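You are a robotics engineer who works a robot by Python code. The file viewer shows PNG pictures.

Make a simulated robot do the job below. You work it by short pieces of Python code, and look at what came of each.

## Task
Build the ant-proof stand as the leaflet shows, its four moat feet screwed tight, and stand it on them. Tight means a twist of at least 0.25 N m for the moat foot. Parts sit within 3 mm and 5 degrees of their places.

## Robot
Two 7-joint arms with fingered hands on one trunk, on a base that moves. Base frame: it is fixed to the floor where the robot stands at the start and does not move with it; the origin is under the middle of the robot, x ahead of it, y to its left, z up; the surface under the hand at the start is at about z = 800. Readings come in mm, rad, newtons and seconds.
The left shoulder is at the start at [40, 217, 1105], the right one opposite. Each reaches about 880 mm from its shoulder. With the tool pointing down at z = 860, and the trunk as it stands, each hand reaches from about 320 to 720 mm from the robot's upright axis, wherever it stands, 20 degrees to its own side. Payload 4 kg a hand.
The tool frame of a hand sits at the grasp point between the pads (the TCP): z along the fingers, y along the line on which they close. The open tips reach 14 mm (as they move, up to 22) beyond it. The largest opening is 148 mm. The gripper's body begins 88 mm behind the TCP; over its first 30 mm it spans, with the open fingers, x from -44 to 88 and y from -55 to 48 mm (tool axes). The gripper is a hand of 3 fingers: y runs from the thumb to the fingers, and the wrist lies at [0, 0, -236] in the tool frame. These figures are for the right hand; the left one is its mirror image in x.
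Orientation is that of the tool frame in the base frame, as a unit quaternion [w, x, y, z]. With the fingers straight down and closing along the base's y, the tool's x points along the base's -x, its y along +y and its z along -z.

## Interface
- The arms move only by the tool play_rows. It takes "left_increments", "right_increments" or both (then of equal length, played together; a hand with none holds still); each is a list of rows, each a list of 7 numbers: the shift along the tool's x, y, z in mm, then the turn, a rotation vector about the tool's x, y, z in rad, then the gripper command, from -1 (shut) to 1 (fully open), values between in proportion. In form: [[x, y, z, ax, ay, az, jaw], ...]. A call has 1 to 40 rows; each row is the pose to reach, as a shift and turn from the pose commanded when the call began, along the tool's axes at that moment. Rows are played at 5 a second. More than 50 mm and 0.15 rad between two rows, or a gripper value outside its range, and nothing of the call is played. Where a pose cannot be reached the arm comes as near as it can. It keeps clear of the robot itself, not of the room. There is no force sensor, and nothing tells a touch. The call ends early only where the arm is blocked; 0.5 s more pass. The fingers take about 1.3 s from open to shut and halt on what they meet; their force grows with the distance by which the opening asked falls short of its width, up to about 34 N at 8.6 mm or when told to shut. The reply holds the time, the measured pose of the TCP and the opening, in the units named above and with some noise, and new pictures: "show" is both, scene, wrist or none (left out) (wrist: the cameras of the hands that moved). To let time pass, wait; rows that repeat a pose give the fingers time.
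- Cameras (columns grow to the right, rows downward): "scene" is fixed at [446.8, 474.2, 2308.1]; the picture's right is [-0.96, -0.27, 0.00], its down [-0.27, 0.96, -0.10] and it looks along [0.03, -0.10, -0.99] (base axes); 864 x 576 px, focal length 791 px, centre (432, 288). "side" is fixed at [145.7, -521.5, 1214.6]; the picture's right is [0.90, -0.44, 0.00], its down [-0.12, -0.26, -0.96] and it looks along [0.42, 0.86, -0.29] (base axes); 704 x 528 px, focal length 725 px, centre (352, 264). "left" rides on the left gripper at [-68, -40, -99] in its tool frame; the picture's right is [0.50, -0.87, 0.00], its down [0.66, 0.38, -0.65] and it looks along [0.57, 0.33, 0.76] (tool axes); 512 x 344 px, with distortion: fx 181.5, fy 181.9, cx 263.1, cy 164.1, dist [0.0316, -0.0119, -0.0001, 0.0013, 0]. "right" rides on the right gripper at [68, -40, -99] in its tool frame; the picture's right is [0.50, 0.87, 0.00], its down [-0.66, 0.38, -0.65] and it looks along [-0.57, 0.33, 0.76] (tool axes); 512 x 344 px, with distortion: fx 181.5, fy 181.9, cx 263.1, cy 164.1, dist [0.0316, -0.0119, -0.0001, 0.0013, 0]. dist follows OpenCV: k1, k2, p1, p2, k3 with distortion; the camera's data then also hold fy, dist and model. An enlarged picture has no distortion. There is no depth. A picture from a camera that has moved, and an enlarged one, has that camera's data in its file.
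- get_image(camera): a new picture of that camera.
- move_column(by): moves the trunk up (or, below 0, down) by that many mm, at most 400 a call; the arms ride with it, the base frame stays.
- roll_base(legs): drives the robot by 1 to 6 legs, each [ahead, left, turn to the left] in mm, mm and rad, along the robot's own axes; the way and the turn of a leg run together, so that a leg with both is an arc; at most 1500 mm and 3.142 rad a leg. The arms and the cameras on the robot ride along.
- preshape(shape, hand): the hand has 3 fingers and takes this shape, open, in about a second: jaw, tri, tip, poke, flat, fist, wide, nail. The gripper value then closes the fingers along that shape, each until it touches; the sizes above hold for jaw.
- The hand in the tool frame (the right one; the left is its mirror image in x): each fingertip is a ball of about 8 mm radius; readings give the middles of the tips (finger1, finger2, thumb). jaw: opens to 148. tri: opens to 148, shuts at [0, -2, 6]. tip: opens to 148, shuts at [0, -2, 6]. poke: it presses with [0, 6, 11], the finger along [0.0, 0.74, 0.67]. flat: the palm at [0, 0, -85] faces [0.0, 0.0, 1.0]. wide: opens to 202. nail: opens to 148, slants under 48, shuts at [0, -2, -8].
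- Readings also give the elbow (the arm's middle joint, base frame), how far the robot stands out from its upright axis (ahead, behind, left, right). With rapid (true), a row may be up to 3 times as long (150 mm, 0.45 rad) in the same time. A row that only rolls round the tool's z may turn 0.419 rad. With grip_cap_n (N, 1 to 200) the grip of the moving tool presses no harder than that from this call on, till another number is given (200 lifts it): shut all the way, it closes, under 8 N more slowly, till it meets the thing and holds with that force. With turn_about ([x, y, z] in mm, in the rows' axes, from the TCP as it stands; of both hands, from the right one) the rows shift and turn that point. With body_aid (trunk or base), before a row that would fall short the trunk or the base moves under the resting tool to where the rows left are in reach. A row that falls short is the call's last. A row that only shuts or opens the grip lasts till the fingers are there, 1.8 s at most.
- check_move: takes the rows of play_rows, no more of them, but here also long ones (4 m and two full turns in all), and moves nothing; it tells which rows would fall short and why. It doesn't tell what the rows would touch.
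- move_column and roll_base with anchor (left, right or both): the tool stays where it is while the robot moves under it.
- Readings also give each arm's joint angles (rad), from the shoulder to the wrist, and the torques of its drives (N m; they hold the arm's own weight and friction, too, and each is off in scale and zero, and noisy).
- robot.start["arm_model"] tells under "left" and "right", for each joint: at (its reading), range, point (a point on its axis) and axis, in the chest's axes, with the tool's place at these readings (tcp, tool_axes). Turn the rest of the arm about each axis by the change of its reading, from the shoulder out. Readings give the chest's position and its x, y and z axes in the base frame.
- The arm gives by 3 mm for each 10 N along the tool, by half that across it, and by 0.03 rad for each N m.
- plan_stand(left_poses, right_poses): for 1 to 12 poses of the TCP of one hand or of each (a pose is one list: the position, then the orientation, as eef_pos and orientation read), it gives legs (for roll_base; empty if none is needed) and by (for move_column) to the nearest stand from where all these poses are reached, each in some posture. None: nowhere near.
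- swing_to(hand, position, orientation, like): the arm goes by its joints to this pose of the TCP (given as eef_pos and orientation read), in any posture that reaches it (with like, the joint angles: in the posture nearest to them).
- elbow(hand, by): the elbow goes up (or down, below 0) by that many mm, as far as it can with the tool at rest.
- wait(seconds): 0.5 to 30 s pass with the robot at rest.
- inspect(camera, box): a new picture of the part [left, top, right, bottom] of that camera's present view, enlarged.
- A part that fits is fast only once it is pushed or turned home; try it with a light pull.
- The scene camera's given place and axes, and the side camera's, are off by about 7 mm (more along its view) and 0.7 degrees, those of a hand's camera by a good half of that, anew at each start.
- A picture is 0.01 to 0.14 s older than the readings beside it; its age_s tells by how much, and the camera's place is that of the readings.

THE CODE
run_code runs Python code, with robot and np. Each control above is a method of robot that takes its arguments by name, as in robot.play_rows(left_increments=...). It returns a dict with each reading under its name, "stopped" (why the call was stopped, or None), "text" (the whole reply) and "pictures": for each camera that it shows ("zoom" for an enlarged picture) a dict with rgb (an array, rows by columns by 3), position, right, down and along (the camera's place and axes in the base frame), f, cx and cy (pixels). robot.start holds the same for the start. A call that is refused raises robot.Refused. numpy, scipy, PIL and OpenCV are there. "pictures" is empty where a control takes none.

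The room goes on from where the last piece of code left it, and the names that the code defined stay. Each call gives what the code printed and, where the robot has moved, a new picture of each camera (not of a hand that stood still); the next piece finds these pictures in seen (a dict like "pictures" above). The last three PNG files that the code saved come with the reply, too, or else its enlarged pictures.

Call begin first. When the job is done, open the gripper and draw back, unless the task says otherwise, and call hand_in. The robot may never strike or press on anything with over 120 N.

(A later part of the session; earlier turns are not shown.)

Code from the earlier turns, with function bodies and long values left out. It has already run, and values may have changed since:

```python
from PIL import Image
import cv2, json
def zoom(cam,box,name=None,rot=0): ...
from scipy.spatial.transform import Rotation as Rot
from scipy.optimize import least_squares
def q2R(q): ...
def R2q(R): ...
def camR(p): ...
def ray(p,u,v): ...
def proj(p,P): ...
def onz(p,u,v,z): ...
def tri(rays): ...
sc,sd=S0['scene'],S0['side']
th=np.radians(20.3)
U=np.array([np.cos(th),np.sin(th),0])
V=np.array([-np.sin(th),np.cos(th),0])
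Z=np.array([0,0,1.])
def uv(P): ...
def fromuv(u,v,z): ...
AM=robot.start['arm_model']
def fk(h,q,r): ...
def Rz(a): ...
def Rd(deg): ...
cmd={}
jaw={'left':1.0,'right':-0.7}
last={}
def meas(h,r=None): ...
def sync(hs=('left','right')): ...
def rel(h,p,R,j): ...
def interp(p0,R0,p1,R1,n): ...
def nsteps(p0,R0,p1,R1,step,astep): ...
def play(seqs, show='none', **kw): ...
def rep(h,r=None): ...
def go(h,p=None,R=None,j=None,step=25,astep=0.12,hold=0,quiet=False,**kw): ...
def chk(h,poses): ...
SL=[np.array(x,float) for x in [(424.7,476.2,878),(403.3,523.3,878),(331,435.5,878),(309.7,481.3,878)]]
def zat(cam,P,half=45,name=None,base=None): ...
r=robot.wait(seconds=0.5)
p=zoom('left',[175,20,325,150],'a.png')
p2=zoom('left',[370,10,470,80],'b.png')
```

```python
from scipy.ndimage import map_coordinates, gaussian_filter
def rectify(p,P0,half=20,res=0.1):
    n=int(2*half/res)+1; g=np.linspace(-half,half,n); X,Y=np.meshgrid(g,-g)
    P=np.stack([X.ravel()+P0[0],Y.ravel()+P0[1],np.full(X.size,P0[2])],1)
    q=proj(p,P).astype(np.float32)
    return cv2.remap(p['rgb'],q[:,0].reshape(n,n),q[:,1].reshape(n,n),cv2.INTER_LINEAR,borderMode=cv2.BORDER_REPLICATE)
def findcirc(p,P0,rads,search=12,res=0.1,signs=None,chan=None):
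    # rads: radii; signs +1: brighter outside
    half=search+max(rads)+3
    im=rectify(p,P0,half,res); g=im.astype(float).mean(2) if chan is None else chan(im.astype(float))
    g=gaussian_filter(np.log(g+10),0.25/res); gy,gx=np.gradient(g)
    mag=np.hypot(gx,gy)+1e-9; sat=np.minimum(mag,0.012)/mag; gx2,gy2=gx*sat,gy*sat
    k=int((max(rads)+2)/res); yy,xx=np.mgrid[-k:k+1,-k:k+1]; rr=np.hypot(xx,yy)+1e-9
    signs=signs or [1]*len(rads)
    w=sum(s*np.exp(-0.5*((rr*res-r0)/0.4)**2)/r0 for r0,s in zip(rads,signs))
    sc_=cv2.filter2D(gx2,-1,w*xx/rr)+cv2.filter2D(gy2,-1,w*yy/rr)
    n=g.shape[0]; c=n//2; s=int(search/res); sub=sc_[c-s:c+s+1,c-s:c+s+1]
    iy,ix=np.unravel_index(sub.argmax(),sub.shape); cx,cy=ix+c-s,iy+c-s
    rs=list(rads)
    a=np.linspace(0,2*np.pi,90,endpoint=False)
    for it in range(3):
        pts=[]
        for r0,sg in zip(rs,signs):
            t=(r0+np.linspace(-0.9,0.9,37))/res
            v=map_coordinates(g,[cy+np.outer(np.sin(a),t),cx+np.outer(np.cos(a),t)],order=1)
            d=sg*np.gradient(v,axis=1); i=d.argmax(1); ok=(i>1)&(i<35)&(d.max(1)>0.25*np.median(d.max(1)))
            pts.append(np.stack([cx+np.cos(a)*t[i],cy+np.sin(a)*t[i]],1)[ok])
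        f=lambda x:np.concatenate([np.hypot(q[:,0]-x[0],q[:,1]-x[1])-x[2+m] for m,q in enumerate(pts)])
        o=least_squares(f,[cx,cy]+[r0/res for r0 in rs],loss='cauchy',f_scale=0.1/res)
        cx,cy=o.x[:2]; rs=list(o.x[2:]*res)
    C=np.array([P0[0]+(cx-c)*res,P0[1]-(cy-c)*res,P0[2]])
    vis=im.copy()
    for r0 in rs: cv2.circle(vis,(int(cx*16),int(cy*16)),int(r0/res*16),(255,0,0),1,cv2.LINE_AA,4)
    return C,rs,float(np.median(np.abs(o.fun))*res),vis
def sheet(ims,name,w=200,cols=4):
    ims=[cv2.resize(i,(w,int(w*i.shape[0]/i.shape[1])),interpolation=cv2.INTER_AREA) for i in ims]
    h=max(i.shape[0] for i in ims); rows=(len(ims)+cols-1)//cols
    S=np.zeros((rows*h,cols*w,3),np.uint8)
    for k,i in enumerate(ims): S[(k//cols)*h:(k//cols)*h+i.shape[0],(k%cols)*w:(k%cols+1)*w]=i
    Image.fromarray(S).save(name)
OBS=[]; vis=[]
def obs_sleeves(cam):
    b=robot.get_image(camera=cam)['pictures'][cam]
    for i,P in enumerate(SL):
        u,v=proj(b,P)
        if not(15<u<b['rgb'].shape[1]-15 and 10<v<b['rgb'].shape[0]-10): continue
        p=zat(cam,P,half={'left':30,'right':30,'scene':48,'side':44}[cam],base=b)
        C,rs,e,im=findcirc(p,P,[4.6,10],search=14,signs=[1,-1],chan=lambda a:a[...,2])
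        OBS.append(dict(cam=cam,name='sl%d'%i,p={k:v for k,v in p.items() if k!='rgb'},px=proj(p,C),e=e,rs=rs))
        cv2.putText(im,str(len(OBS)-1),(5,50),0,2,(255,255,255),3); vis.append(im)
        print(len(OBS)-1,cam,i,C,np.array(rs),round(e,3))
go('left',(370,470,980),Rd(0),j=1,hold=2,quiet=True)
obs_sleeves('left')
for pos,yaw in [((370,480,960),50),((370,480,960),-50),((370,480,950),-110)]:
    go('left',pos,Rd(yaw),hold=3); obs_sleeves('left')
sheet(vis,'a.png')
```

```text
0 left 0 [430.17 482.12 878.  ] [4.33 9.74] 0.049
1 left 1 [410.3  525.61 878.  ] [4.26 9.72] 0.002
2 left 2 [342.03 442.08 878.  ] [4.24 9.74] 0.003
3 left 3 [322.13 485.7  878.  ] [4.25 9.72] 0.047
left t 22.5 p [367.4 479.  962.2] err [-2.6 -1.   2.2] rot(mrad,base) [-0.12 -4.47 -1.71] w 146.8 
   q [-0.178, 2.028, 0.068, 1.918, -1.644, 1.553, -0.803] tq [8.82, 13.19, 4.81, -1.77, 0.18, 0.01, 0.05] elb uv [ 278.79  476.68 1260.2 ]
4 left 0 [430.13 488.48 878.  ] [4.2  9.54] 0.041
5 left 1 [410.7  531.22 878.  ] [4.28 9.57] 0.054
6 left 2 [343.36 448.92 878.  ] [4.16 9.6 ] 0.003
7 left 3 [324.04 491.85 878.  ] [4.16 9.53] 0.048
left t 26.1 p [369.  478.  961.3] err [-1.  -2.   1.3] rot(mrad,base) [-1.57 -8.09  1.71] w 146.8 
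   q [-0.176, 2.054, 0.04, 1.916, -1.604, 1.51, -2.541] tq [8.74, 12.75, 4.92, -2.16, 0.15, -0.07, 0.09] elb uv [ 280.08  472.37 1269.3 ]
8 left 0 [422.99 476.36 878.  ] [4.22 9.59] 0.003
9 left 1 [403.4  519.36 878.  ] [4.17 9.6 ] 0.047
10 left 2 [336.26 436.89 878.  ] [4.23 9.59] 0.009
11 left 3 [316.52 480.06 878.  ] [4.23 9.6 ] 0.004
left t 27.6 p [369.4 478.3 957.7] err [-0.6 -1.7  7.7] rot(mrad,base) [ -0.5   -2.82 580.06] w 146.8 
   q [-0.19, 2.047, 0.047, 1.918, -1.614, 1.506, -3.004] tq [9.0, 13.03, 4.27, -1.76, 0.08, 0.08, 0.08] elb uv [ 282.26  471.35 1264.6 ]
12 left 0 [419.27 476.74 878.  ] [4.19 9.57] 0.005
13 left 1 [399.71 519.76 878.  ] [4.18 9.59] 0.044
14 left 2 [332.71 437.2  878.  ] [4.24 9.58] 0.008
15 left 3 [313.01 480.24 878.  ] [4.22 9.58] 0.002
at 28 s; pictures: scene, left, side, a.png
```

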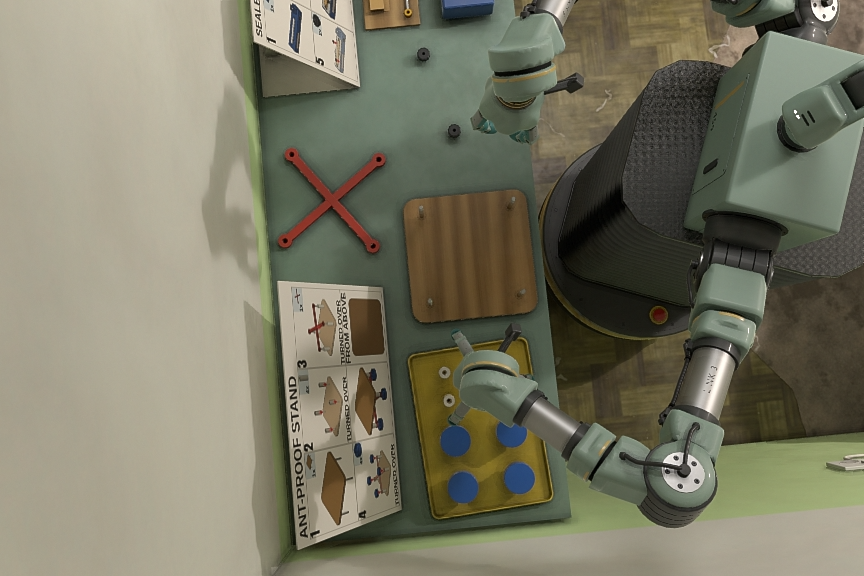

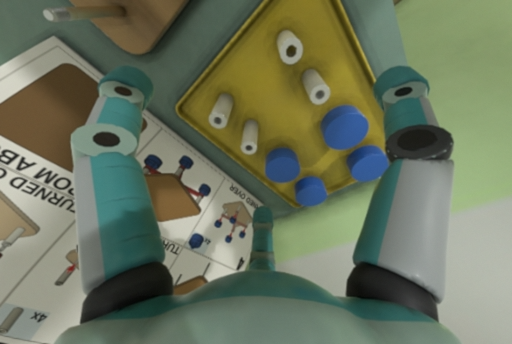

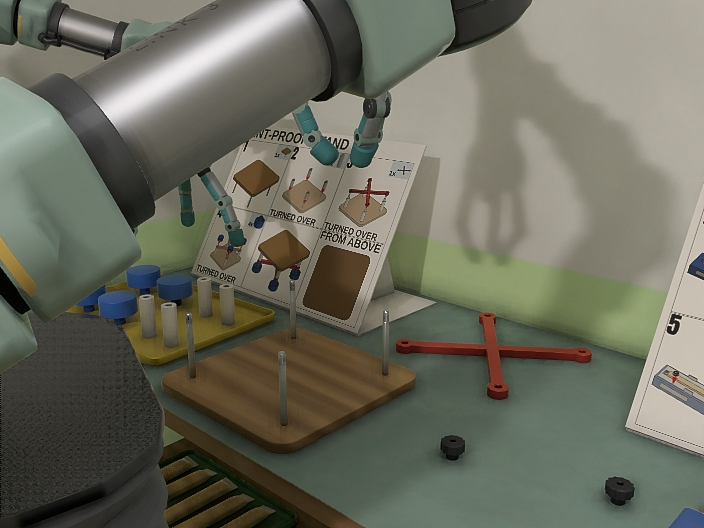

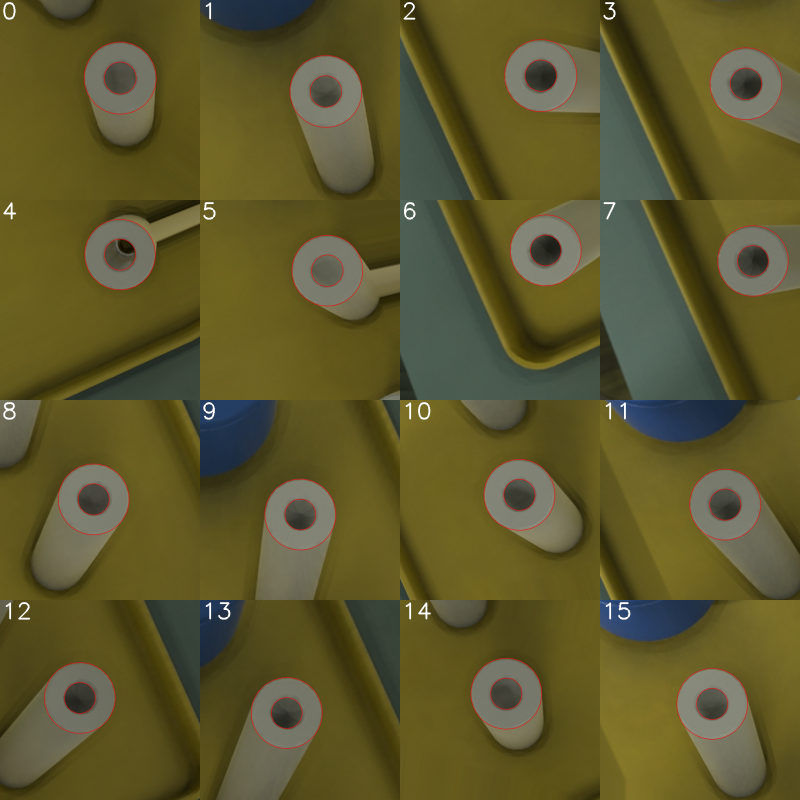

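```python
print(last['r']['text'][:600]); print([k for k in last['r'].keys()])
sync(['left']); vis=[]
for pos,yaw in [((400,470,1040),10),((370,470,950),110),((370,470,950),170),((350,470,950),230)]:
    go('left',pos,Rd(yaw),hold=3); obs_sleeves('left')
sheet(vis,'a.png')
```

```text
t: 27.6
left_eef_pos: [369.4, 478.3, 957.7]
left_orientation: [0.001, 0.621, 0.784, 0.001]
left_gripper_width: 146.8
left_shape: jaw
left_fingertips: [[-69.9, 40.8, 5.8], [71.5, 41.7, 6.4], [0.8, -82.3, 6.0]]
left_joint angles: [-0.19, 2.047, 0.047, 1.918, -1.614, 1.506, -3.004]
left_joint torques: [9.0, 13.03, 4.27, -1.76, 0.08, 0.08, 0.08]
left_elbow: [101.2, 540.0, 1264.6]
left hand out of reach, approached as far as the arm can: row 5 (row 5: joint 7 at its end (1 is at the shoulder); short by 1.0 mm and 0.105 rad)
right_eef_pos: [442.5, 88.1, 1120.5]
right_orientation: [-0.002, 0.001, 1.0
['stopped', 'text', 't', 'left_eef_pos', 'left_orientation', 'left_gripper_width', 'left_shape', 'left_fingertips', 'left_joint angles', 'left_joint torques', 'left_elbow', 'left hand out of reach, approached as far as the arm can', 'right_eef_pos', 'right_orientation', 'right_gripper_width', 'right_shape', 'right_fingertips', 'right_joint angles', 'right_joint torques', 'right_elbow', "left joints allow a turn about the tool's z of", 'trunk travel left (down, up)', 'robot x, y, heading', 'stands out', 'chest position', 'chest axes', 'pictures']
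left t 31.3 p [ 399.5  470.7 1039.6] err [-0.5  0.7 -0.4] rot(mrad,base) [ 1.99  0.17 -2.27] w 146.8 
   q [-0.227, 2.224, 0.148, 1.731, -1.447, 1.63, -1.665] tq [9.31, 12.53, 4.7, -3.3, 0.19, -0.17, 0.13] elb uv [ 287.51  428.47 1317.2 ]
16 left 0 [431.82 481.65 878.  ] [4.38 9.89] 0.048
17 left 1 [411.66 525.65 878.  ] [4.32 9.86] 0.049
18 left 2 [342.51 440.99 878.  ] [4.27 9.87] 0.002
19 left 3 [322.38 485.17 878.  ] [4.29 9.85] 0.049
left t 35.0 p [369.5 471.3 949.1] err [-0.5  1.3 -0.9] rot(mrad,base) [-1.15 -1.64 -8.08] w 146.8 
   q [-0.213, 2.112, -0.007, 1.939, -1.531, 1.388, 0.288] tq [8.73, 12.7, 4.57, -2.5, 0.15, 0.03, 0.07] elb uv [ 284.11  458.19 1281.9 ]
20 left 0 [435.75 487.18 878.  ] [4.53 9.91] 0.308
21 left 1 [404.74 537.29 878.  ] [4.4 9.2] 0.093
22 left 2 [335.96 441.95 878.  ] [ 4.58 10.72] 0.221
23 left 3 [299.  492.6 878. ] [4.21 9.6 ] 0.32
left t 37.7 p [370.2 470.1 948.7] err [ 0.2  0.1 -1.3] rot(mrad,base) [-3.99  0.35 -1.72] w 146.8 
   q [-0.215, 2.122, -0.012, 1.939, -1.515, 1.377, 1.337] tq [8.48, 13.36, 4.55, -2.56, 0.19, 0.07, 0.0] elb uv [ 285.31  458.28 1285.9 ]
24 left 0 [414.66 491.35 878.  ] [4.16 9.54] 0.009
25 left 1 [395.16 534.06 878.  ] [4.21 9.53] 0.049
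26 left 2 [328.32 451.6  878.  ] [3.95 9.41] 0.199
27 left 3 [308.98 494.68 878.  ] [4.21 9.43] 0.048
left t 40.3 p [350.7 470.8 949.6] err [ 0.7  0.8 -0.4] rot(mrad,base) [ 2.66 -0.97 -5.33] w 146.8 
   q [-0.119, 2.107, -0.089, 2.004, -1.546, 1.381, 2.405] tq [8.54, 12.78, 3.73, -2.18, 0.03, -0.11, 0.13] elb uv [ 266.99  467.83 1284.8 ]
28 left 0 [411.32 482.11 878.  ] [4.14 9.6 ] 0.048
29 left 1 [392.04 525.2  878.  ] [4.19 9.62] 0.047
30 left 2 [324.51 442.54 878.  ] [4.22 9.54] 0.002
31 left 3 [305.01 485.47 878.  ] [4.28 9.6 ] 0.047
at 40 s; pictures: scene, left, side, a.png
```

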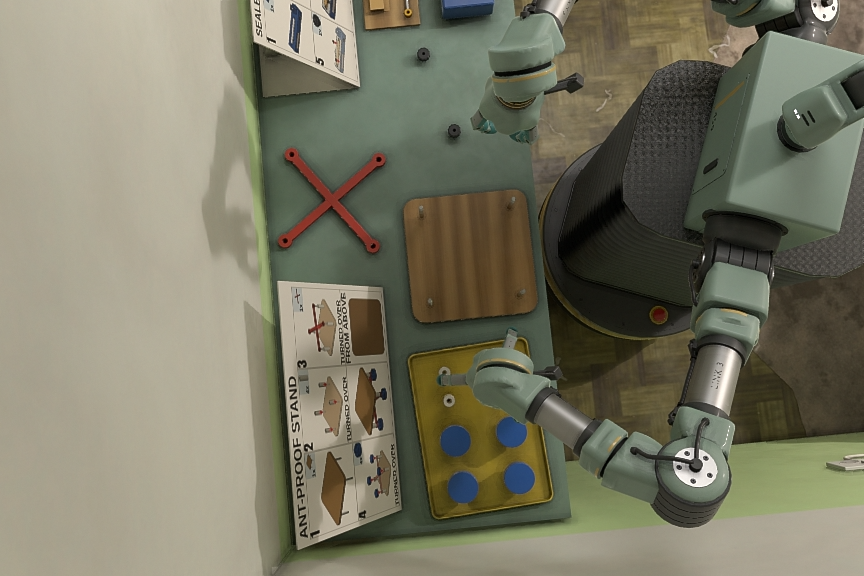

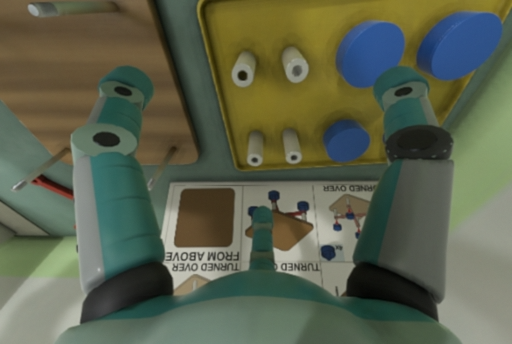

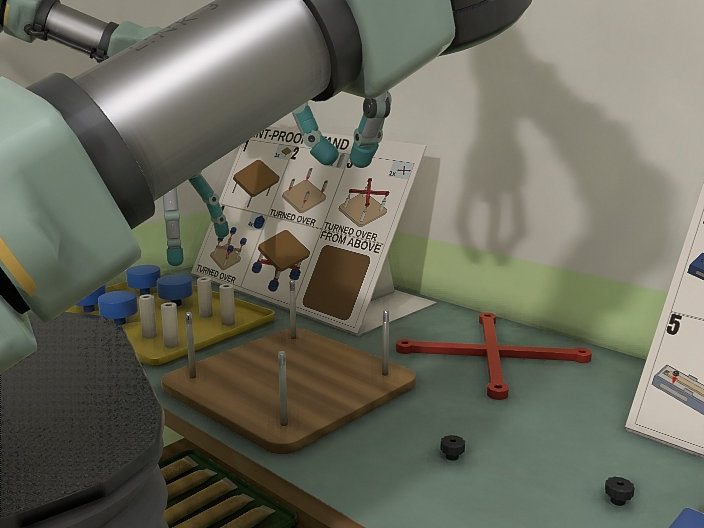

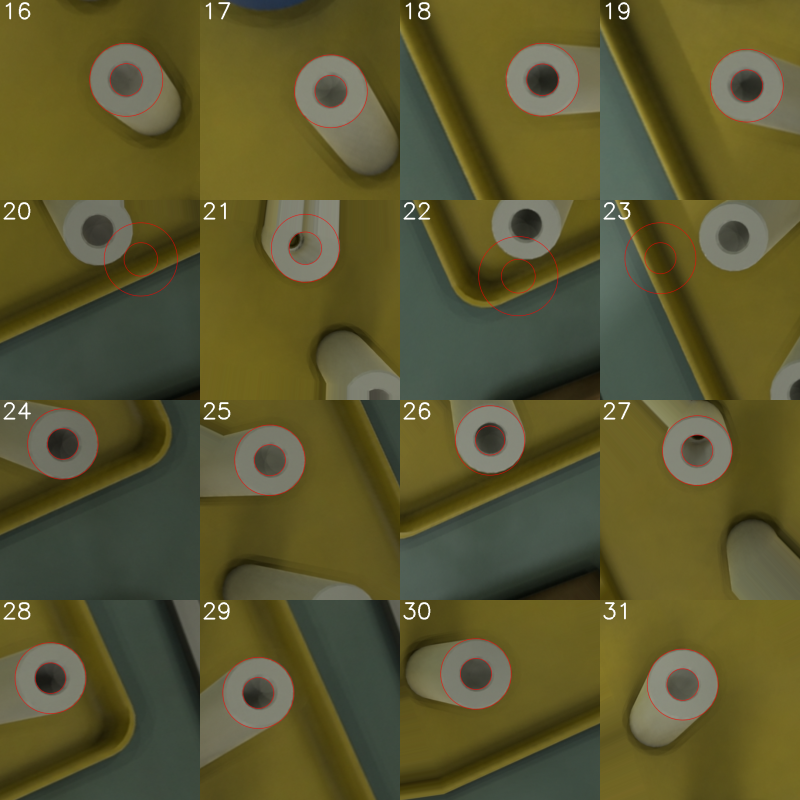

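```python
for k in [20,21,22,23,26]: OBS[k]['bad']=True
CAL={c:np.zeros(6) for c in ['left','right','scene','side']}
def cor(p,cam,x=None):
    x=CAL[cam] if x is None else x
    C=camR(p); q=dict(p); q['position']=np.array(p['position'],float)+C.T@x[:3]
    C2=Rot.from_rotvec(x[3:6]/1000).as_matrix()@C
    q['right'],q['down'],q['along']=C2; return q
PT={'sl%d'%i:SL[i].copy() for i in range(4)}
def bundle(cams,verbose=True,posevar=0.3):
    ob=[o for o in OBS if not o.get('bad') and o['cam'] in cams]
    names=sorted({o['name'] for o in ob})
    def unpack(x):
        return {c:x[6*i:6*i+6] for i,c in enumerate(cams)},{n:x[6*len(cams)+3*i:6*len(cams)+3*i+3] for i,n in enumerate(names)}
    def f(x):
        cal,pt=unpack(x); res=[]
        for o in ob:
            p=cor(o['p'],o['cam'],cal[o['cam']]); P=pt[o['name']]
            d=(P-p['position'])@np.array(p['along'])
            res+=list((proj(p,P)-o['px'])*d/p['f']/posevar)
        for c in cams: res+=list(cal[c][:3]/10)+list(cal[c][3:]/15)
        return np.array(res)
    x0=np.concatenate([CAL[c] for c in cams]+[PT[n] for n in names])
    s=least_squares(f,x0,loss='soft_l1'); cal,pt=unpack(s.x)
    sd_=np.sqrt(np.diag(np.linalg.pinv(s.jac.T@s.jac))); cs,ps=unpack(sd_)
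    CAL.update(cal); PT.update(pt)
    e=s.fun[:2*len(ob)].reshape(-1,2)*posevar
    if verbose:
        for c in cams: print(c,cal[c],'+-',cs[c])
        for n in names: print(n,pt[n],'+-',ps[n])
        print('rms',np.sqrt((e**2).mean()))
    return ob,e
ob,e=bundle(['left']); print(e.T)
```

```text
left [  2.2   -2.65   7.49   0.65  16.29 -12.45] +- [0.57 7.69 8.96 2.37 3.79 7.38]
sl0 [426.79 485.12 855.14] +- [ 0.52  0.52 12.04]
sl1 [406.37 532.17 855.36] +- [ 0.59  0.55 12.04]
sl2 [331.47 443.89 855.02] +- [ 0.38  0.38 12.03]
sl3 [311.23 491.06 855.17] +- [ 0.47  0.47 12.07]
rms 0.48301808351877273
[[ 1.58  1.67  1.48  1.48 -0.01 -0.4   0.05 -0.15 -0.36 -0.35 -0.11 -0.28  0.2   0.15  0.39  0.22 -0.07 -0.06 -0.12 -0.1  -0.31 -0.23 -0.52  0.14 -0.01  0.11
  -0.02]
 [-0.22 -0.31 -0.49 -0.69 -0.42 -0.22 -0.04  0.05  0.26  0.27  0.15  0.1  -0.    0.01 -0.08  0.04  0.28  0.26  0.1  -0.05  0.17  0.22 -0.14 -0.11 -0.17  0.14
   0.3 ]]
at 40 s; pictures: none, as the robot has not moved
```

```python
def short(r): return any('out of reach' in k for k in r.keys())
def play(seqs,show='none',**kw):
    n=len(next(iter(seqs.values()))); r=None
    for k in range(0,n,40):
        a={h+'_increments':[rel(h,*s) for s in seqs[h][k:k+40]] for h in seqs}
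        r=robot.play_rows(show=show,**a,**kw); last['r']=r
        for h in seqs:
            s=seqs[h][k:k+40][-1]; cmd[h]=(np.array(s[0],float),s[1]); jaw[h]=s[2]
        if r['stopped'] or short(r):
            print('STOPPED',r['stopped'],[(k,r[k]) for k in r if 'out of reach' in k])
            for h in seqs: cmd[h]=meas(h,r)
            r['bad']=True
            break
    return r
def zat(cam,P,half=45,name=None,base=None):
    b=base or robot.get_image(camera=cam)['pictures'][cam]
    u,v=proj(cor(b,cam),P); H,W=b['rgb'].shape[:2]
    hw=half*W/H
    return zoom(cam,[int(max(0,u-hw)),int(max(0,v-half)),int(min(W,u+hw)),int(min(H,v+half))],name)
HALF={'left':29,'right':29,'scene':48,'side':44}
def obs(cam,names,rads,signs,search=8,chan=None,b=None):
    b=b or robot.get_image(camera=cam)['pictures'][cam]; out={}
    for n in names:
        P=PT[n]; u,v=proj(cor(b,cam),P)
        if not(15<u<b['rgb'].shape[1]-15 and 10<v<b['rgb'].shape[0]-10): continue
        p=zat(cam,P,half=HALF[cam],base=b); pc=cor(p,cam)
        C,rs,e,im=findcirc(pc,P,rads,search=search,signs=signs,chan=chan)
        OBS.append(dict(cam=cam,name=n,p={k:v for k,v in p.items() if k!='rgb'},px=proj(pc,C),e=e,rs=rs,bad=e>0.12))
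        cv2.putText(im,str(len(OBS)-1),(5,50),0,2,(255,255,255),3); vis.append(im)
        print(len(OBS)-1,cam,n,C,C-P,np.array(rs),round(e,3)); out[n]=C
    return out
def obs_sl(cam,search=10): return obs(cam,['sl%d'%i for i in range(4)],[4.6,10.5],[1,-1],search,lambda a:a[...,2])
def Rx(d): return Rot.from_rotvec([np.radians(d),0,0]).as_matrix()
def Ry(d): return Rot.from_rotvec([0,np.radians(d),0]).as_matrix()
vis=[]
go('left',(370,470,980),Rd(120),quiet=True); go('left',(370,470,980),Rd(20),hold=3); obs_sl('left')
for pos,R in [((370,430,970),Rx(25)@Rd(20)),((340,460,970),Ry(-25)@Rd(20)),((400,460,970),Ry(20)@Rd(20))]:
    c=chk('left',[(pos,R)])
    if 'every row' in c['text']:
        go('left',pos,R,hold=3); obs_sl('left',14)
sheet(vis,'a.png')
```

```text
left t 47.8 p [369.  471.2 979.5] err [-1.   1.2 -0.5] rot(mrad,base) [ 1.97  0.35 -5.28] w 146.8 
   q [-0.162, 2.124, 0.028, 1.915, -1.529, 1.491, -1.335] tq [9.17, 12.29, 4.29, -2.65, 0.03, 0.0, 0.04] elb uv [ 277.81  461.05 1287.1 ]
32 left sl0 [427.02 485.19 855.14] [0.23 0.07 0.  ] [ 4.58 10.37] 0.002
33 left sl1 [406.71 532.08 855.36] [ 0.33 -0.09  0.  ] [ 4.56 10.38] 0.044
34 left sl2 [331.89 444.13 855.02] [0.41 0.25 0.  ] [ 4.52 10.39] 0.046
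35 left sl3 [311.65 491.14 855.17] [0.42 0.08 0.  ] [ 4.53 10.38] 0.048
every row is in reach
left fingertips at the last pose, as now bent (base frame): [[422.0, 490.0, 991.0], [289.0, 446.0, 969.0], [398.0, 363.0, 930.0]]
left t 49.3 p [369.7 430.3 968. ] err [-0.3  0.3 -2. ] rot(mrad,base) [ 3.93  0.02 -0.9 ] w 146.8 
   q [-0.412, 2.384, 0.216, 2.208, -1.845, 1.478, -0.752] tq [10.63, 7.75, 3.47, -2.52, 0.0, 0.08, 0.08] elb uv [ 324.58  373.91 1342.1 ]
36 left sl0 [427.3  489.73 855.14] [0.51 4.61 0.  ] [ 4.59 10.45] 0.003
37 left sl1 [406.71 536.9  855.36] [0.34 4.72 0.  ] [ 4.55 10.44] 0.049
38 left sl2 [331.07 448.62 855.02] [-0.41  4.73  0.  ] [ 4.6  10.57] 0.005
39 left sl3 [310.27 496.25 855.17] [-0.96  5.19  0.  ] [ 4.58 10.59] 0.05
every row is in reach
left fingertips at the last pose, as now bent (base frame): [[390.0, 523.0, 986.0], [269.0, 476.0, 929.0], [367.0, 383.0, 975.0]]
left t 51.4 p [340.1 461.9 969.2] err [ 0.1  1.9 -0.8] rot(mrad,base) [ 1.94 -3.59 -0.48] w 146.8 
   q [0.63, 2.009, -0.623, 2.323, -1.827, 1.157, -0.983] tq [2.91, 11.31, 4.36, -1.33, -0.06, -0.46, 0.07] elb uv [ 170.52  528.14 1228.6 ]
40 left sl0 [430.98 485.17 855.14] [4.19 0.05 0.  ] [ 4.65 10.52] 0.042
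41 left sl1 [410.43 532.59 855.36] [4.06 0.42 0.  ] [ 4.65 10.55] 0.048
42 left sl2 [335.15 443.53 855.02] [ 3.68 -0.36  0.  ] [ 4.57 10.49] 0.043
43 left sl3 [314.49 490.98 855.17] [ 3.26 -0.08  0.  ] [ 4.64 10.52] 0.049
every row is in reach
left fingertips at the last pose, as now bent (base frame): [[447.0, 523.0, 946.0], [322.0, 475.0, 991.0], [424.0, 383.0, 954.0]]
left t 53.8 p [400.5 460.9 969.3] err [ 0.5  0.9 -0.7] rot(mrad,base) [ 4.6  -3.38  1.11] w 146.8 
   q [-0.63, 2.325, 0.246, 1.555, -1.408, 1.778, -1.616] tq [14.13, 9.67, 3.26, -2.98, 0.12, 0.12, 0.17] elb uv [ 369.24  374.14 1291.5 ]
44 left sl0 [424.76 486.93 855.14] [-2.03  1.81  0.  ] [ 4.59 10.41] 0.002
45 left sl1 [404.46 533.76 855.36] [-1.92  1.59  0.  ] [ 4.55 10.39] 0.049
46 left sl2 [328.93 445.46 855.02] [-2.54  1.57  0.  ] [ 4.51 10.49] 0.047
47 left sl3 [308.72 492.69 855.17] [-2.51  1.63  0.  ] [ 4.49 10.47] 0.052
at 54 s; pictures: scene, left, side, a.png
```

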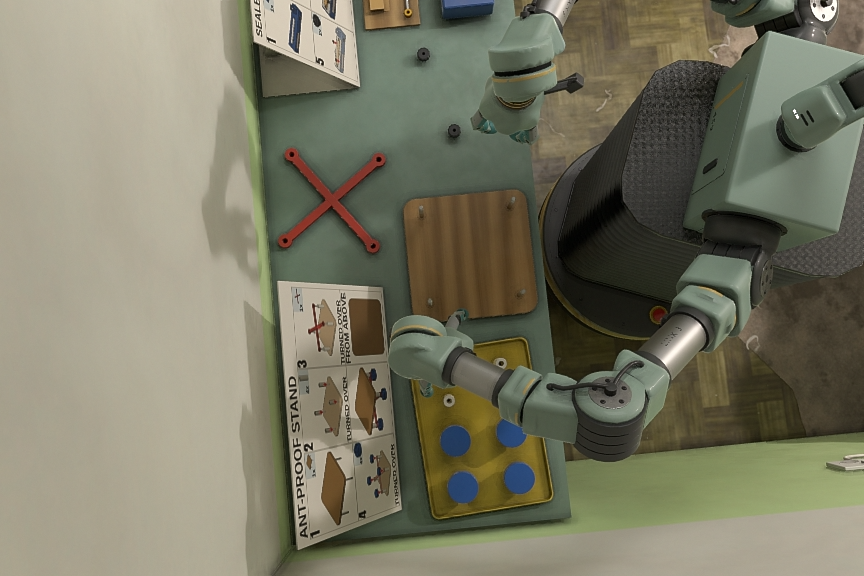

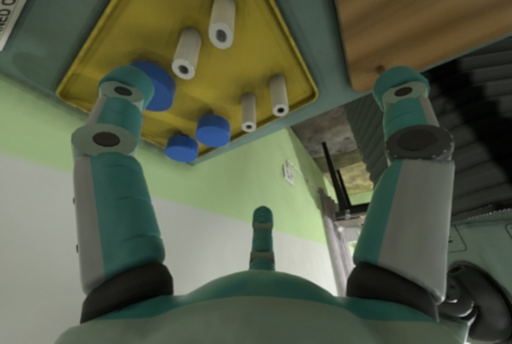

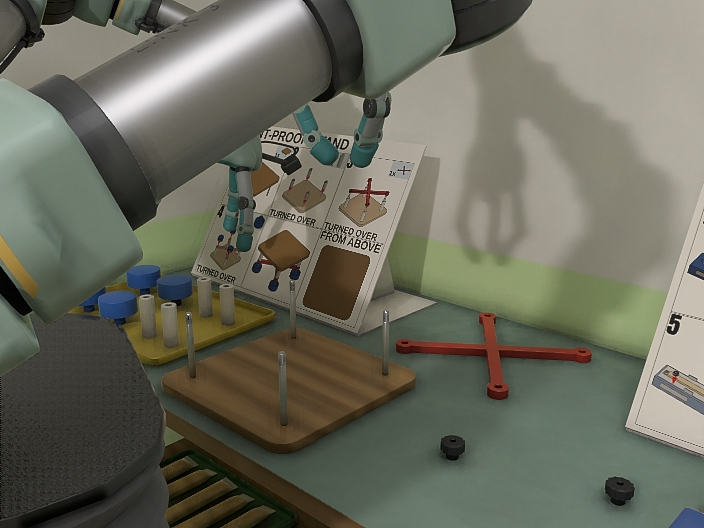

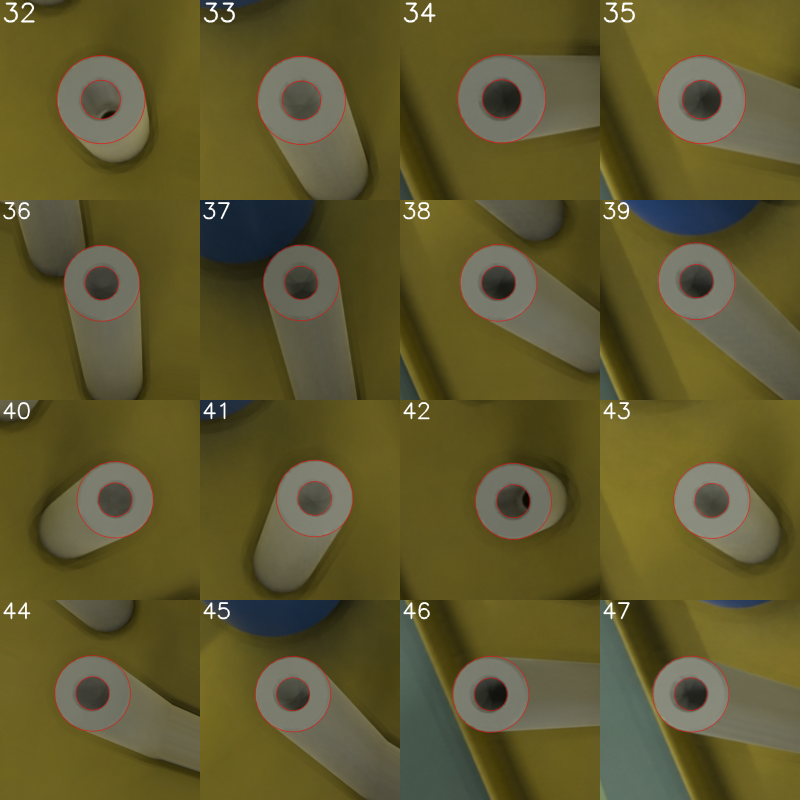

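```python
ob,e=bundle(['left']); print(e.T)
go('left',(400,400,1000),Rd(20),quiet=True)
go('left',(330,305,970),Rd(20),hold=3)
ST0={'st0':(328,305,905),'st1':(485,362,905),'st2':(545,204,905),'st3':(388,147,905)}
for n in ST0: PT[n]=np.array(ST0[n],float)+[0,7,-10]
p=zat('left',PT['st0'],half=29,name='a.png'); print(proj(cor(p,'left'),PT['st0']))
```

```text
left [  2.42   2.68   2.86  -0.08  17.47 -13.64] +- [0.61 0.64 1.18 2.06 3.16 4.97]
sl0 [426.46 485.07 863.66] +- [0.42 0.35 0.45]
sl1 [406.27 531.75 863.89] +- [0.43 0.47 0.47]
sl2 [331.79 444.35 863.87] +- [0.31 0.29 0.56]
sl3 [311.8  491.05 864.16] +- [0.43 0.33 0.6 ]
rms 0.5229054980964654
[[ 1.29  1.4   1.24  1.31 -0.12 -0.57 -0.08 -0.28 -0.67 -0.64 -0.27 -0.37 -0.04 -0.06  0.29  0.17 -0.18 -0.09 -0.31 -0.15 -0.15 -0.05 -0.6   0.16  0.01  0.15
  -0.01 -0.17 -0.24  0.03 -0.03  0.36  0.3   0.48  0.57 -0.3  -0.07 -0.64 -0.55  1.58  1.48  1.27  1.38]
 [-0.53 -0.61 -0.59 -0.72 -0.95 -0.71 -0.18  0.01  0.08  0.12  0.08  0.07 -0.06 -0.03 -0.11  0.02  0.1   0.02  0.02 -0.12  0.   -0.01 -0.35  0.05 -0.02  0.3
   0.46 -0.16 -0.02  0.17  0.27  0.17  0.1  -0.09 -0.35  0.23  0.11  0.16 -0.16  0.36  0.52  0.3   0.46]]
left t 56.8 p [330.  305.9 968.3] err [ 0.   0.9 -1.7] rot(mrad,base) [-0.    0.   -7.26] w 146.8 
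   q [-0.393, 2.217, 0.456, 2.347, -1.529, 1.365, -0.653] tq [8.96, 8.63, 3.81, -2.52, 0.16, -0.17, 0.07] elb uv [ 315.71  416.22 1306.4 ]
[260.45 174.38]
at 57 s; pictures: scene, left, side, a.png
```

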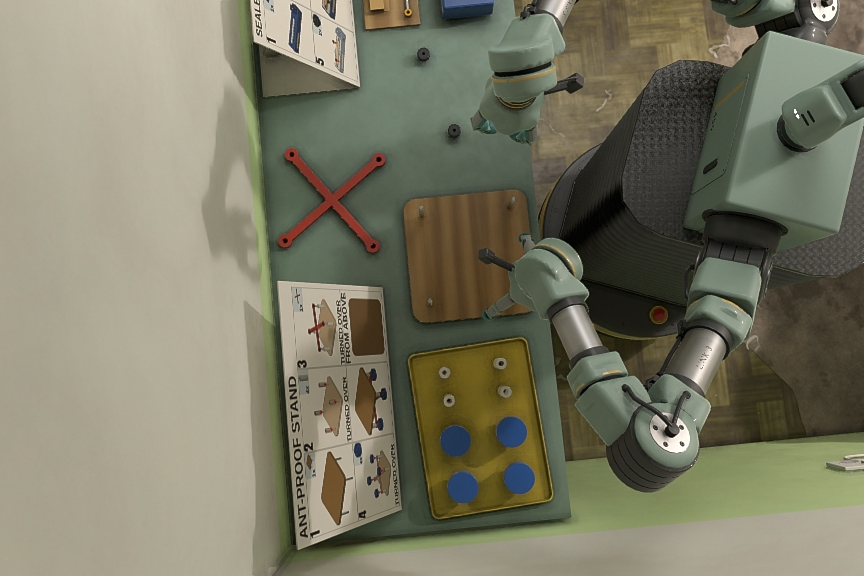

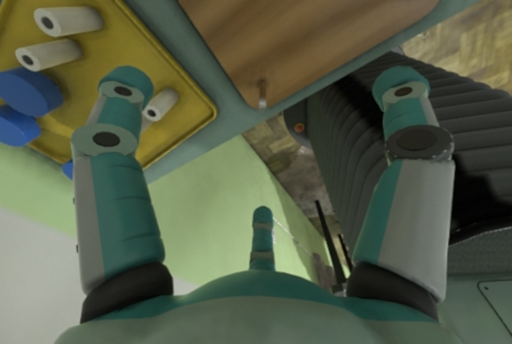

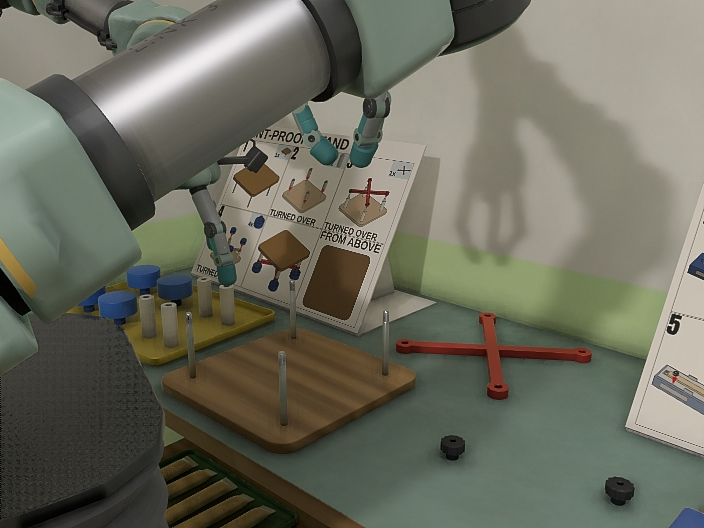

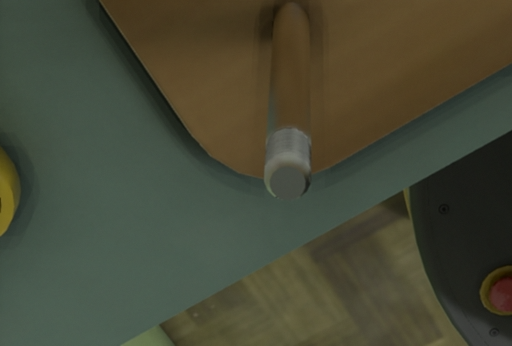

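```python
def findtip(p,P0,r0=3.0,search=7,res=0.05):
    half=search+r0+3
    im=rectify(p,P0,half,res); f=np.stack([gaussian_filter(im[...,c].astype(float),0.12/res) for c in range(3)],2)
    gy=np.gradient(f,axis=0); gx=np.gradient(f,axis=1); mag=np.sqrt((gx**2+gy**2).sum(2))
    m=np.minimum(mag,0.7)
    k=int((r0+1)/res); yy,xx=np.mgrid[-k:k+1,-k:k+1]; rr=np.hypot(xx,yy)*res
    ring=np.exp(-0.5*((rr-r0)/0.2)**2); ring/=ring.sum(); disk=(rr<r0-0.5).astype(float); disk/=disk.sum()
    s=cv2.filter2D(m,-1,ring)-2*cv2.filter2D(m,-1,disk)
    sat=(f.max(2)-f.min(2))/(f.mean(2)+1); s-=1.5*cv2.filter2D(np.maximum(sat-0.15,0),-1,disk)
    c=im.shape[0]//2; w=int(search/res); sub=s[c-w:c+w+1,c-w:c+w+1]
    iy,ix=np.unravel_index(sub.argmax(),sub.shape); cx,cy=ix+c-w,iy+c-w; r=r0
    a=np.linspace(0,2*np.pi,90,endpoint=False)
    for it in range(3):
        t=(r+np.linspace(-0.6,0.5,45))/res
        v=map_coordinates(mag,[cy+np.outer(np.sin(a),t),cx+np.outer(np.cos(a),t)],order=1)
        i=v.argmax(1); ok=(i>0)&(i<44)
        q=np.stack([cx+np.cos(a)*t[i],cy+np.sin(a)*t[i]],1)[ok]
        o=least_squares(lambda x:np.hypot(q[:,0]-x[0],q[:,1]-x[1])-x[2],[cx,cy,r/res],loss='cauchy',f_scale=0.08/res)
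        cx,cy=o.x[:2]; r=o.x[2]*res
    v=im.copy(); cv2.circle(v,(int(cx*16),int(cy*16)),int(r/res*16),(255,0,0),1,cv2.LINE_AA,4)
    return np.array([P0[0]+(cx-c)*res,P0[1]-(cy-c)*res,P0[2]]),[r],float(np.median(np.abs(o.fun))*res),v
def obs_tip(cam,names,search=7,b=None):
    b=b or robot.get_image(camera=cam)['pictures'][cam]; out={}
    for n in names:
        P=PT[n]; u,v=proj(cor(b,cam),P)
        if not(15<u<b['rgb'].shape[1]-15 and 10<v<b['rgb'].shape[0]-10): continue
        p=zat(cam,P,half=HALF[cam],base=b); pc=cor(p,cam)
        C,rs,e,im=findtip(pc,P,search=search)
        OBS.append(dict(cam=cam,name=n,p={k:v for k,v in p.items() if k!='rgb'},px=proj(pc,C),e=e,rs=rs,bad=e>0.15))
        cv2.putText(im,str(len(OBS)-1),(5,50),0,2,(255,255,255),3); vis.append(im)
        print(len(OBS)-1,cam,n,C,C-P,np.array(rs),round(e,3)); out[n]=C
    return out
vis=[]
obs_tip('left',['st0'])
go('left',(330,310,940),Rd(140),hold=3,quiet=True); obs_tip('left',['st0'])
go('left',(485,368,940),Rd(140),hold=3,quiet=True); obs_tip('left',['st1'])
go('left',(485,368,940),Rd(20),hold=3); obs_tip('left',['st1'])
sheet(vis,'a.png')
chk('right',[((450,-200,1120),Rd(0))])
chk('left',[((545,210,940),Rd(20))]);chk('left',[((388,154,940),Rd(20))])
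```

```text
48 left st0 [325.7  307.92 895.  ] [-2.3  -4.08  0.  ] [3.01] 0.025
49 left st0 [327.11 313.16 895.  ] [-0.89  1.16  0.  ] [3.05] 0.134
50 left st1 [488.78 367.01 895.  ] [ 3.78 -1.99  0.  ] [3.] 0.002
left t 67.4 p [484.6 368.1 939.4] err [-0.4  0.1 -0.6] rot(mrad,base) [ 2.32 -1.62 -1.34] w 146.8 
   q [-0.777, 2.314, 0.557, 1.721, -1.484, 1.388, -1.089] tq [14.55, 7.26, 4.4, -2.89, 0.11, -0.07, 0.03] elb uv [ 387.26  363.2  1273.8 ]
51 left st1 [486.07 369.37 895.  ] [1.07 0.37 0.  ] [3.02] 0.025
every row is in reach
right fingertips at the last pose, as now bent (base frame): [[434.0, -192.0, 1114.0], [466.0, -191.0, 1114.0], [450.0, -220.0, 1114.0]]
every row is in reach
left fingertips at the last pose, as now bent (base frame): [[597.0, 273.0, 933.0], [463.0, 225.0, 932.0], [572.0, 132.0, 932.0]]
left hand would fall short: row 1 (row 1: the arm would meet the other arm; short by 24.0 mm and 0.0 rad; the last pose is in reach with the trunk moved by 50.0 mm; with body_aid the robot looks for a place from which the rows are in reach)
left fingertips at the last pose, as now bent (base frame): [[439.0, 217.0, 932.0], [306.0, 169.0, 932.0], [415.0, 77.0, 932.0]]
at 67 s; pictures: scene, left, side, a.png
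```

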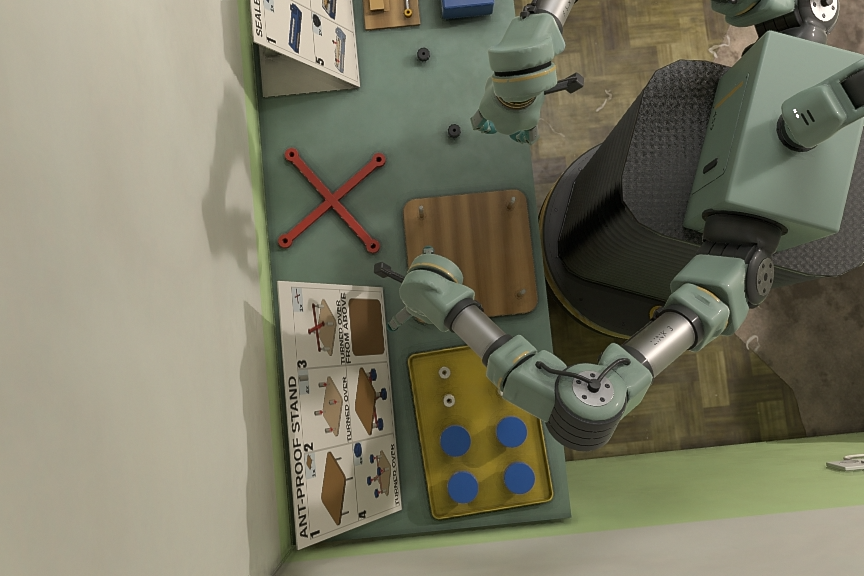

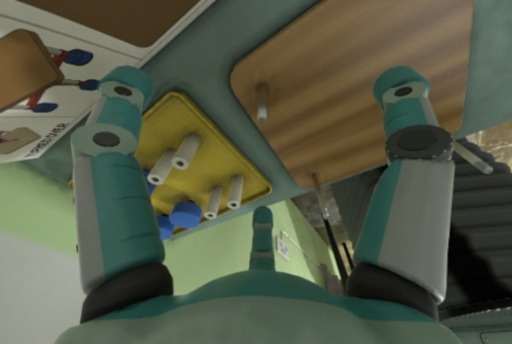

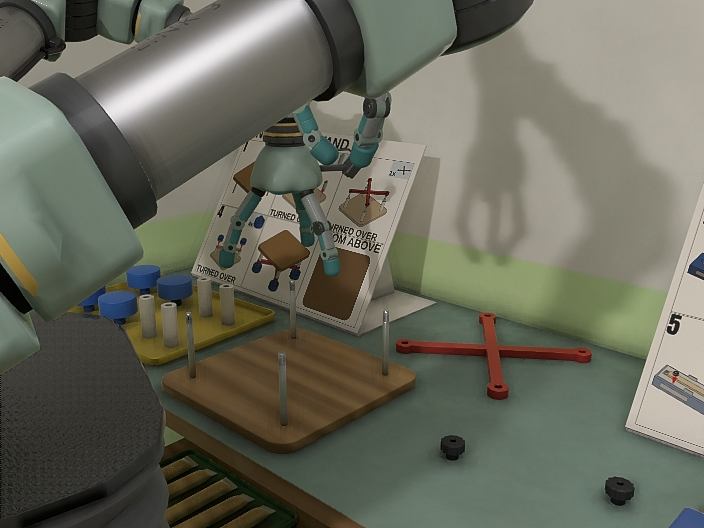

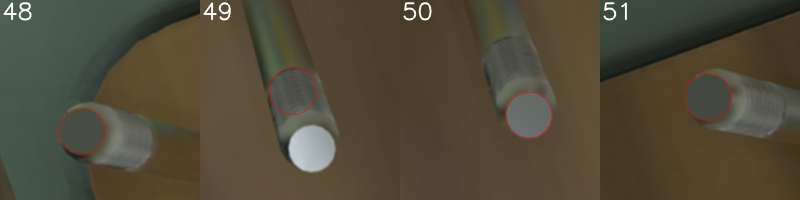

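```python
OBS[49]['bad']=True
for p_ in [(450,-120,1300),(450,-150,1250),(430,-200,1200),(400,-250,1300)]:
    print(p_); chk('right',[(p_,Rd(0))])
```

```text
(450, -120, 1300)
every row is in reach
right fingertips at the last pose, as now bent (base frame): [[433.0, -112.0, 1294.0], [465.0, -112.0, 1294.0], [449.0, -140.0, 1294.0]]
(450, -150, 1250)
every row is in reach
right fingertips at the last pose, as now bent (base frame): [[434.0, -142.0, 1244.0], [466.0, -142.0, 1244.0], [450.0, -170.0, 1244.0]]
(430, -200, 1200)
every row is in reach
right fingertips at the last pose, as now bent (base frame): [[414.0, -192.0, 1194.0], [446.0, -192.0, 1194.0], [430.0, -220.0, 1194.0]]
(400, -250, 1300)
every row is in reach
right fingertips at the last pose, as now bent (base frame): [[384.0, -242.0, 1294.0], [416.0, -242.0, 1294.0], [400.0, -270.0, 1294.0]]
at 67 s; pictures: scene, side
```

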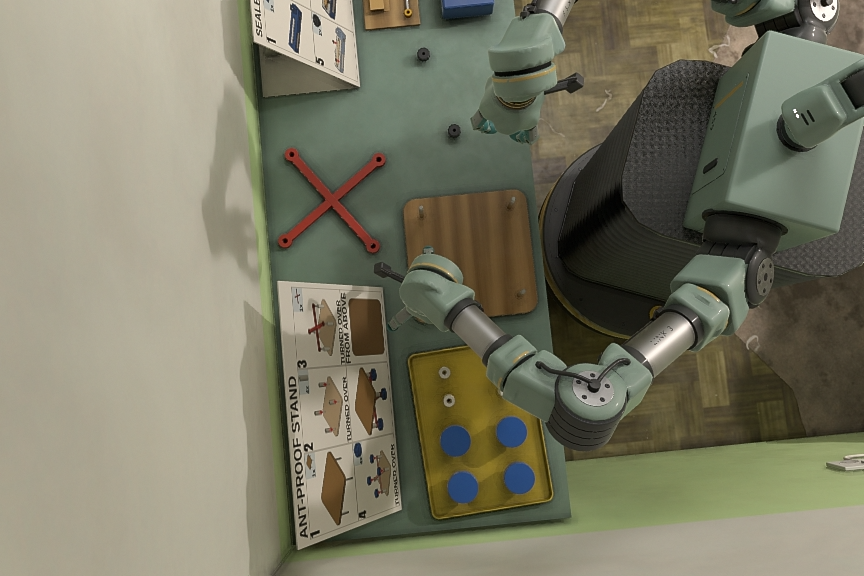

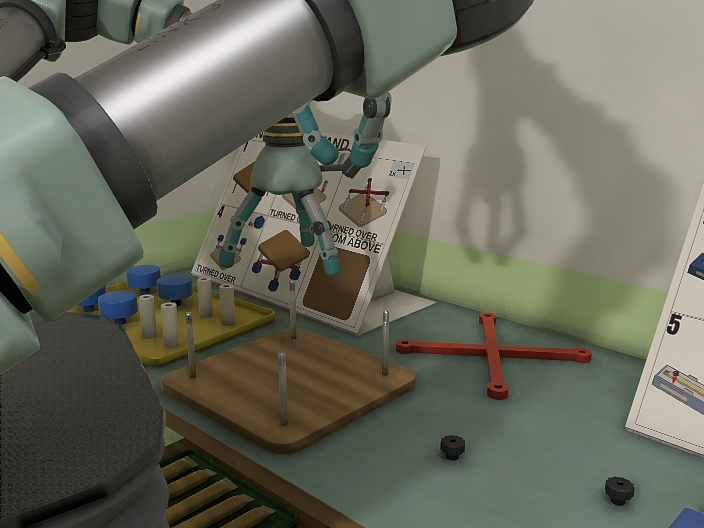

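```python
go('right',(450,-150,1250),Rd(0),j=1)
vis=[]
go('left',(545,210,940),Rd(20),hold=3); obs_tip('left',['st2'])
go('left',(545,210,940),Rd(120),hold=3,quiet=True); obs_tip('left',['st2'])
go('left',(388,154,940),Rd(120),hold=3); obs_tip('left',['st3'])
go('left',(388,154,940),Rd(20),hold=3); obs_tip('left',['st3'])
sheet(vis,'a.png')
```

```text
right t 70.3 p [ 449.1 -152.9 1252. ] err [-0.9 -2.9  2. ] rot(mrad,base) [ 4. -4. -0.] w 147.6 
   q [2.421, 0.41, -1.742, 1.241, -1.929, 2.59, 1.424] tq [20.83, 1.0, 4.05, -3.92, 0.11, 0.03, 0.21] elb uv [ 137.23 -407.84 1359.3 ]
left t 72.5 p [543.4 209.  938.5] err [-1.6 -1.  -1.5] rot(mrad,base) [1.97 0.35 0.63] w 146.8 
   q [-1.152, 2.555, 1.108, 1.555, -1.709, 1.635, -0.86] tq [18.24, 1.23, 4.98, -1.82, 0.06, -0.19, 0.16] elb uv [ 454.96  253.93 1221.9 ]
52 left st2 [547.55 210.72 895.  ] [ 2.55 -0.28  0.  ] [3.38] 0.064
53 left st2 [543.18 206.65 895.  ] [-1.82 -4.35  0.  ] [3.16] 0.125
left t 78.2 p [386.7 155.8 937.4] err [-1.3  1.8 -2.6] rot(mrad,base) [ 6.93 -4.   -4.49] w 146.8 
   q [-1.052, 2.492, 1.164, 2.201, -1.728, 1.527, 1.499] tq [14.63, 1.85, 4.87, -1.44, 0.14, 0.0, 0.09] elb uv [ 442.08  282.26 1247.5 ]
54 left st3 [394.55 151.75 895.  ] [ 6.55 -2.25  0.  ] [2.99] 0.193
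left t 81.9 p [387.  155.5 937.4] err [-1.   1.5 -2.6] rot(mrad,base) [ 2.32 -1.62 -3.31] w 146.8 
   q [-0.991, 2.519, 1.082, 2.197, -1.669, 1.44, -0.237] tq [14.51, 1.95, 4.05, -1.87, 0.11, -0.04, 0.05] elb uv [ 431.13  277.14 1266.1 ]
55 left st3 [389.74 149.02 895.  ] [ 1.74 -4.98  0.  ] [3.23] 0.049
at 82 s; pictures: scene, right, left, side, a.png
```

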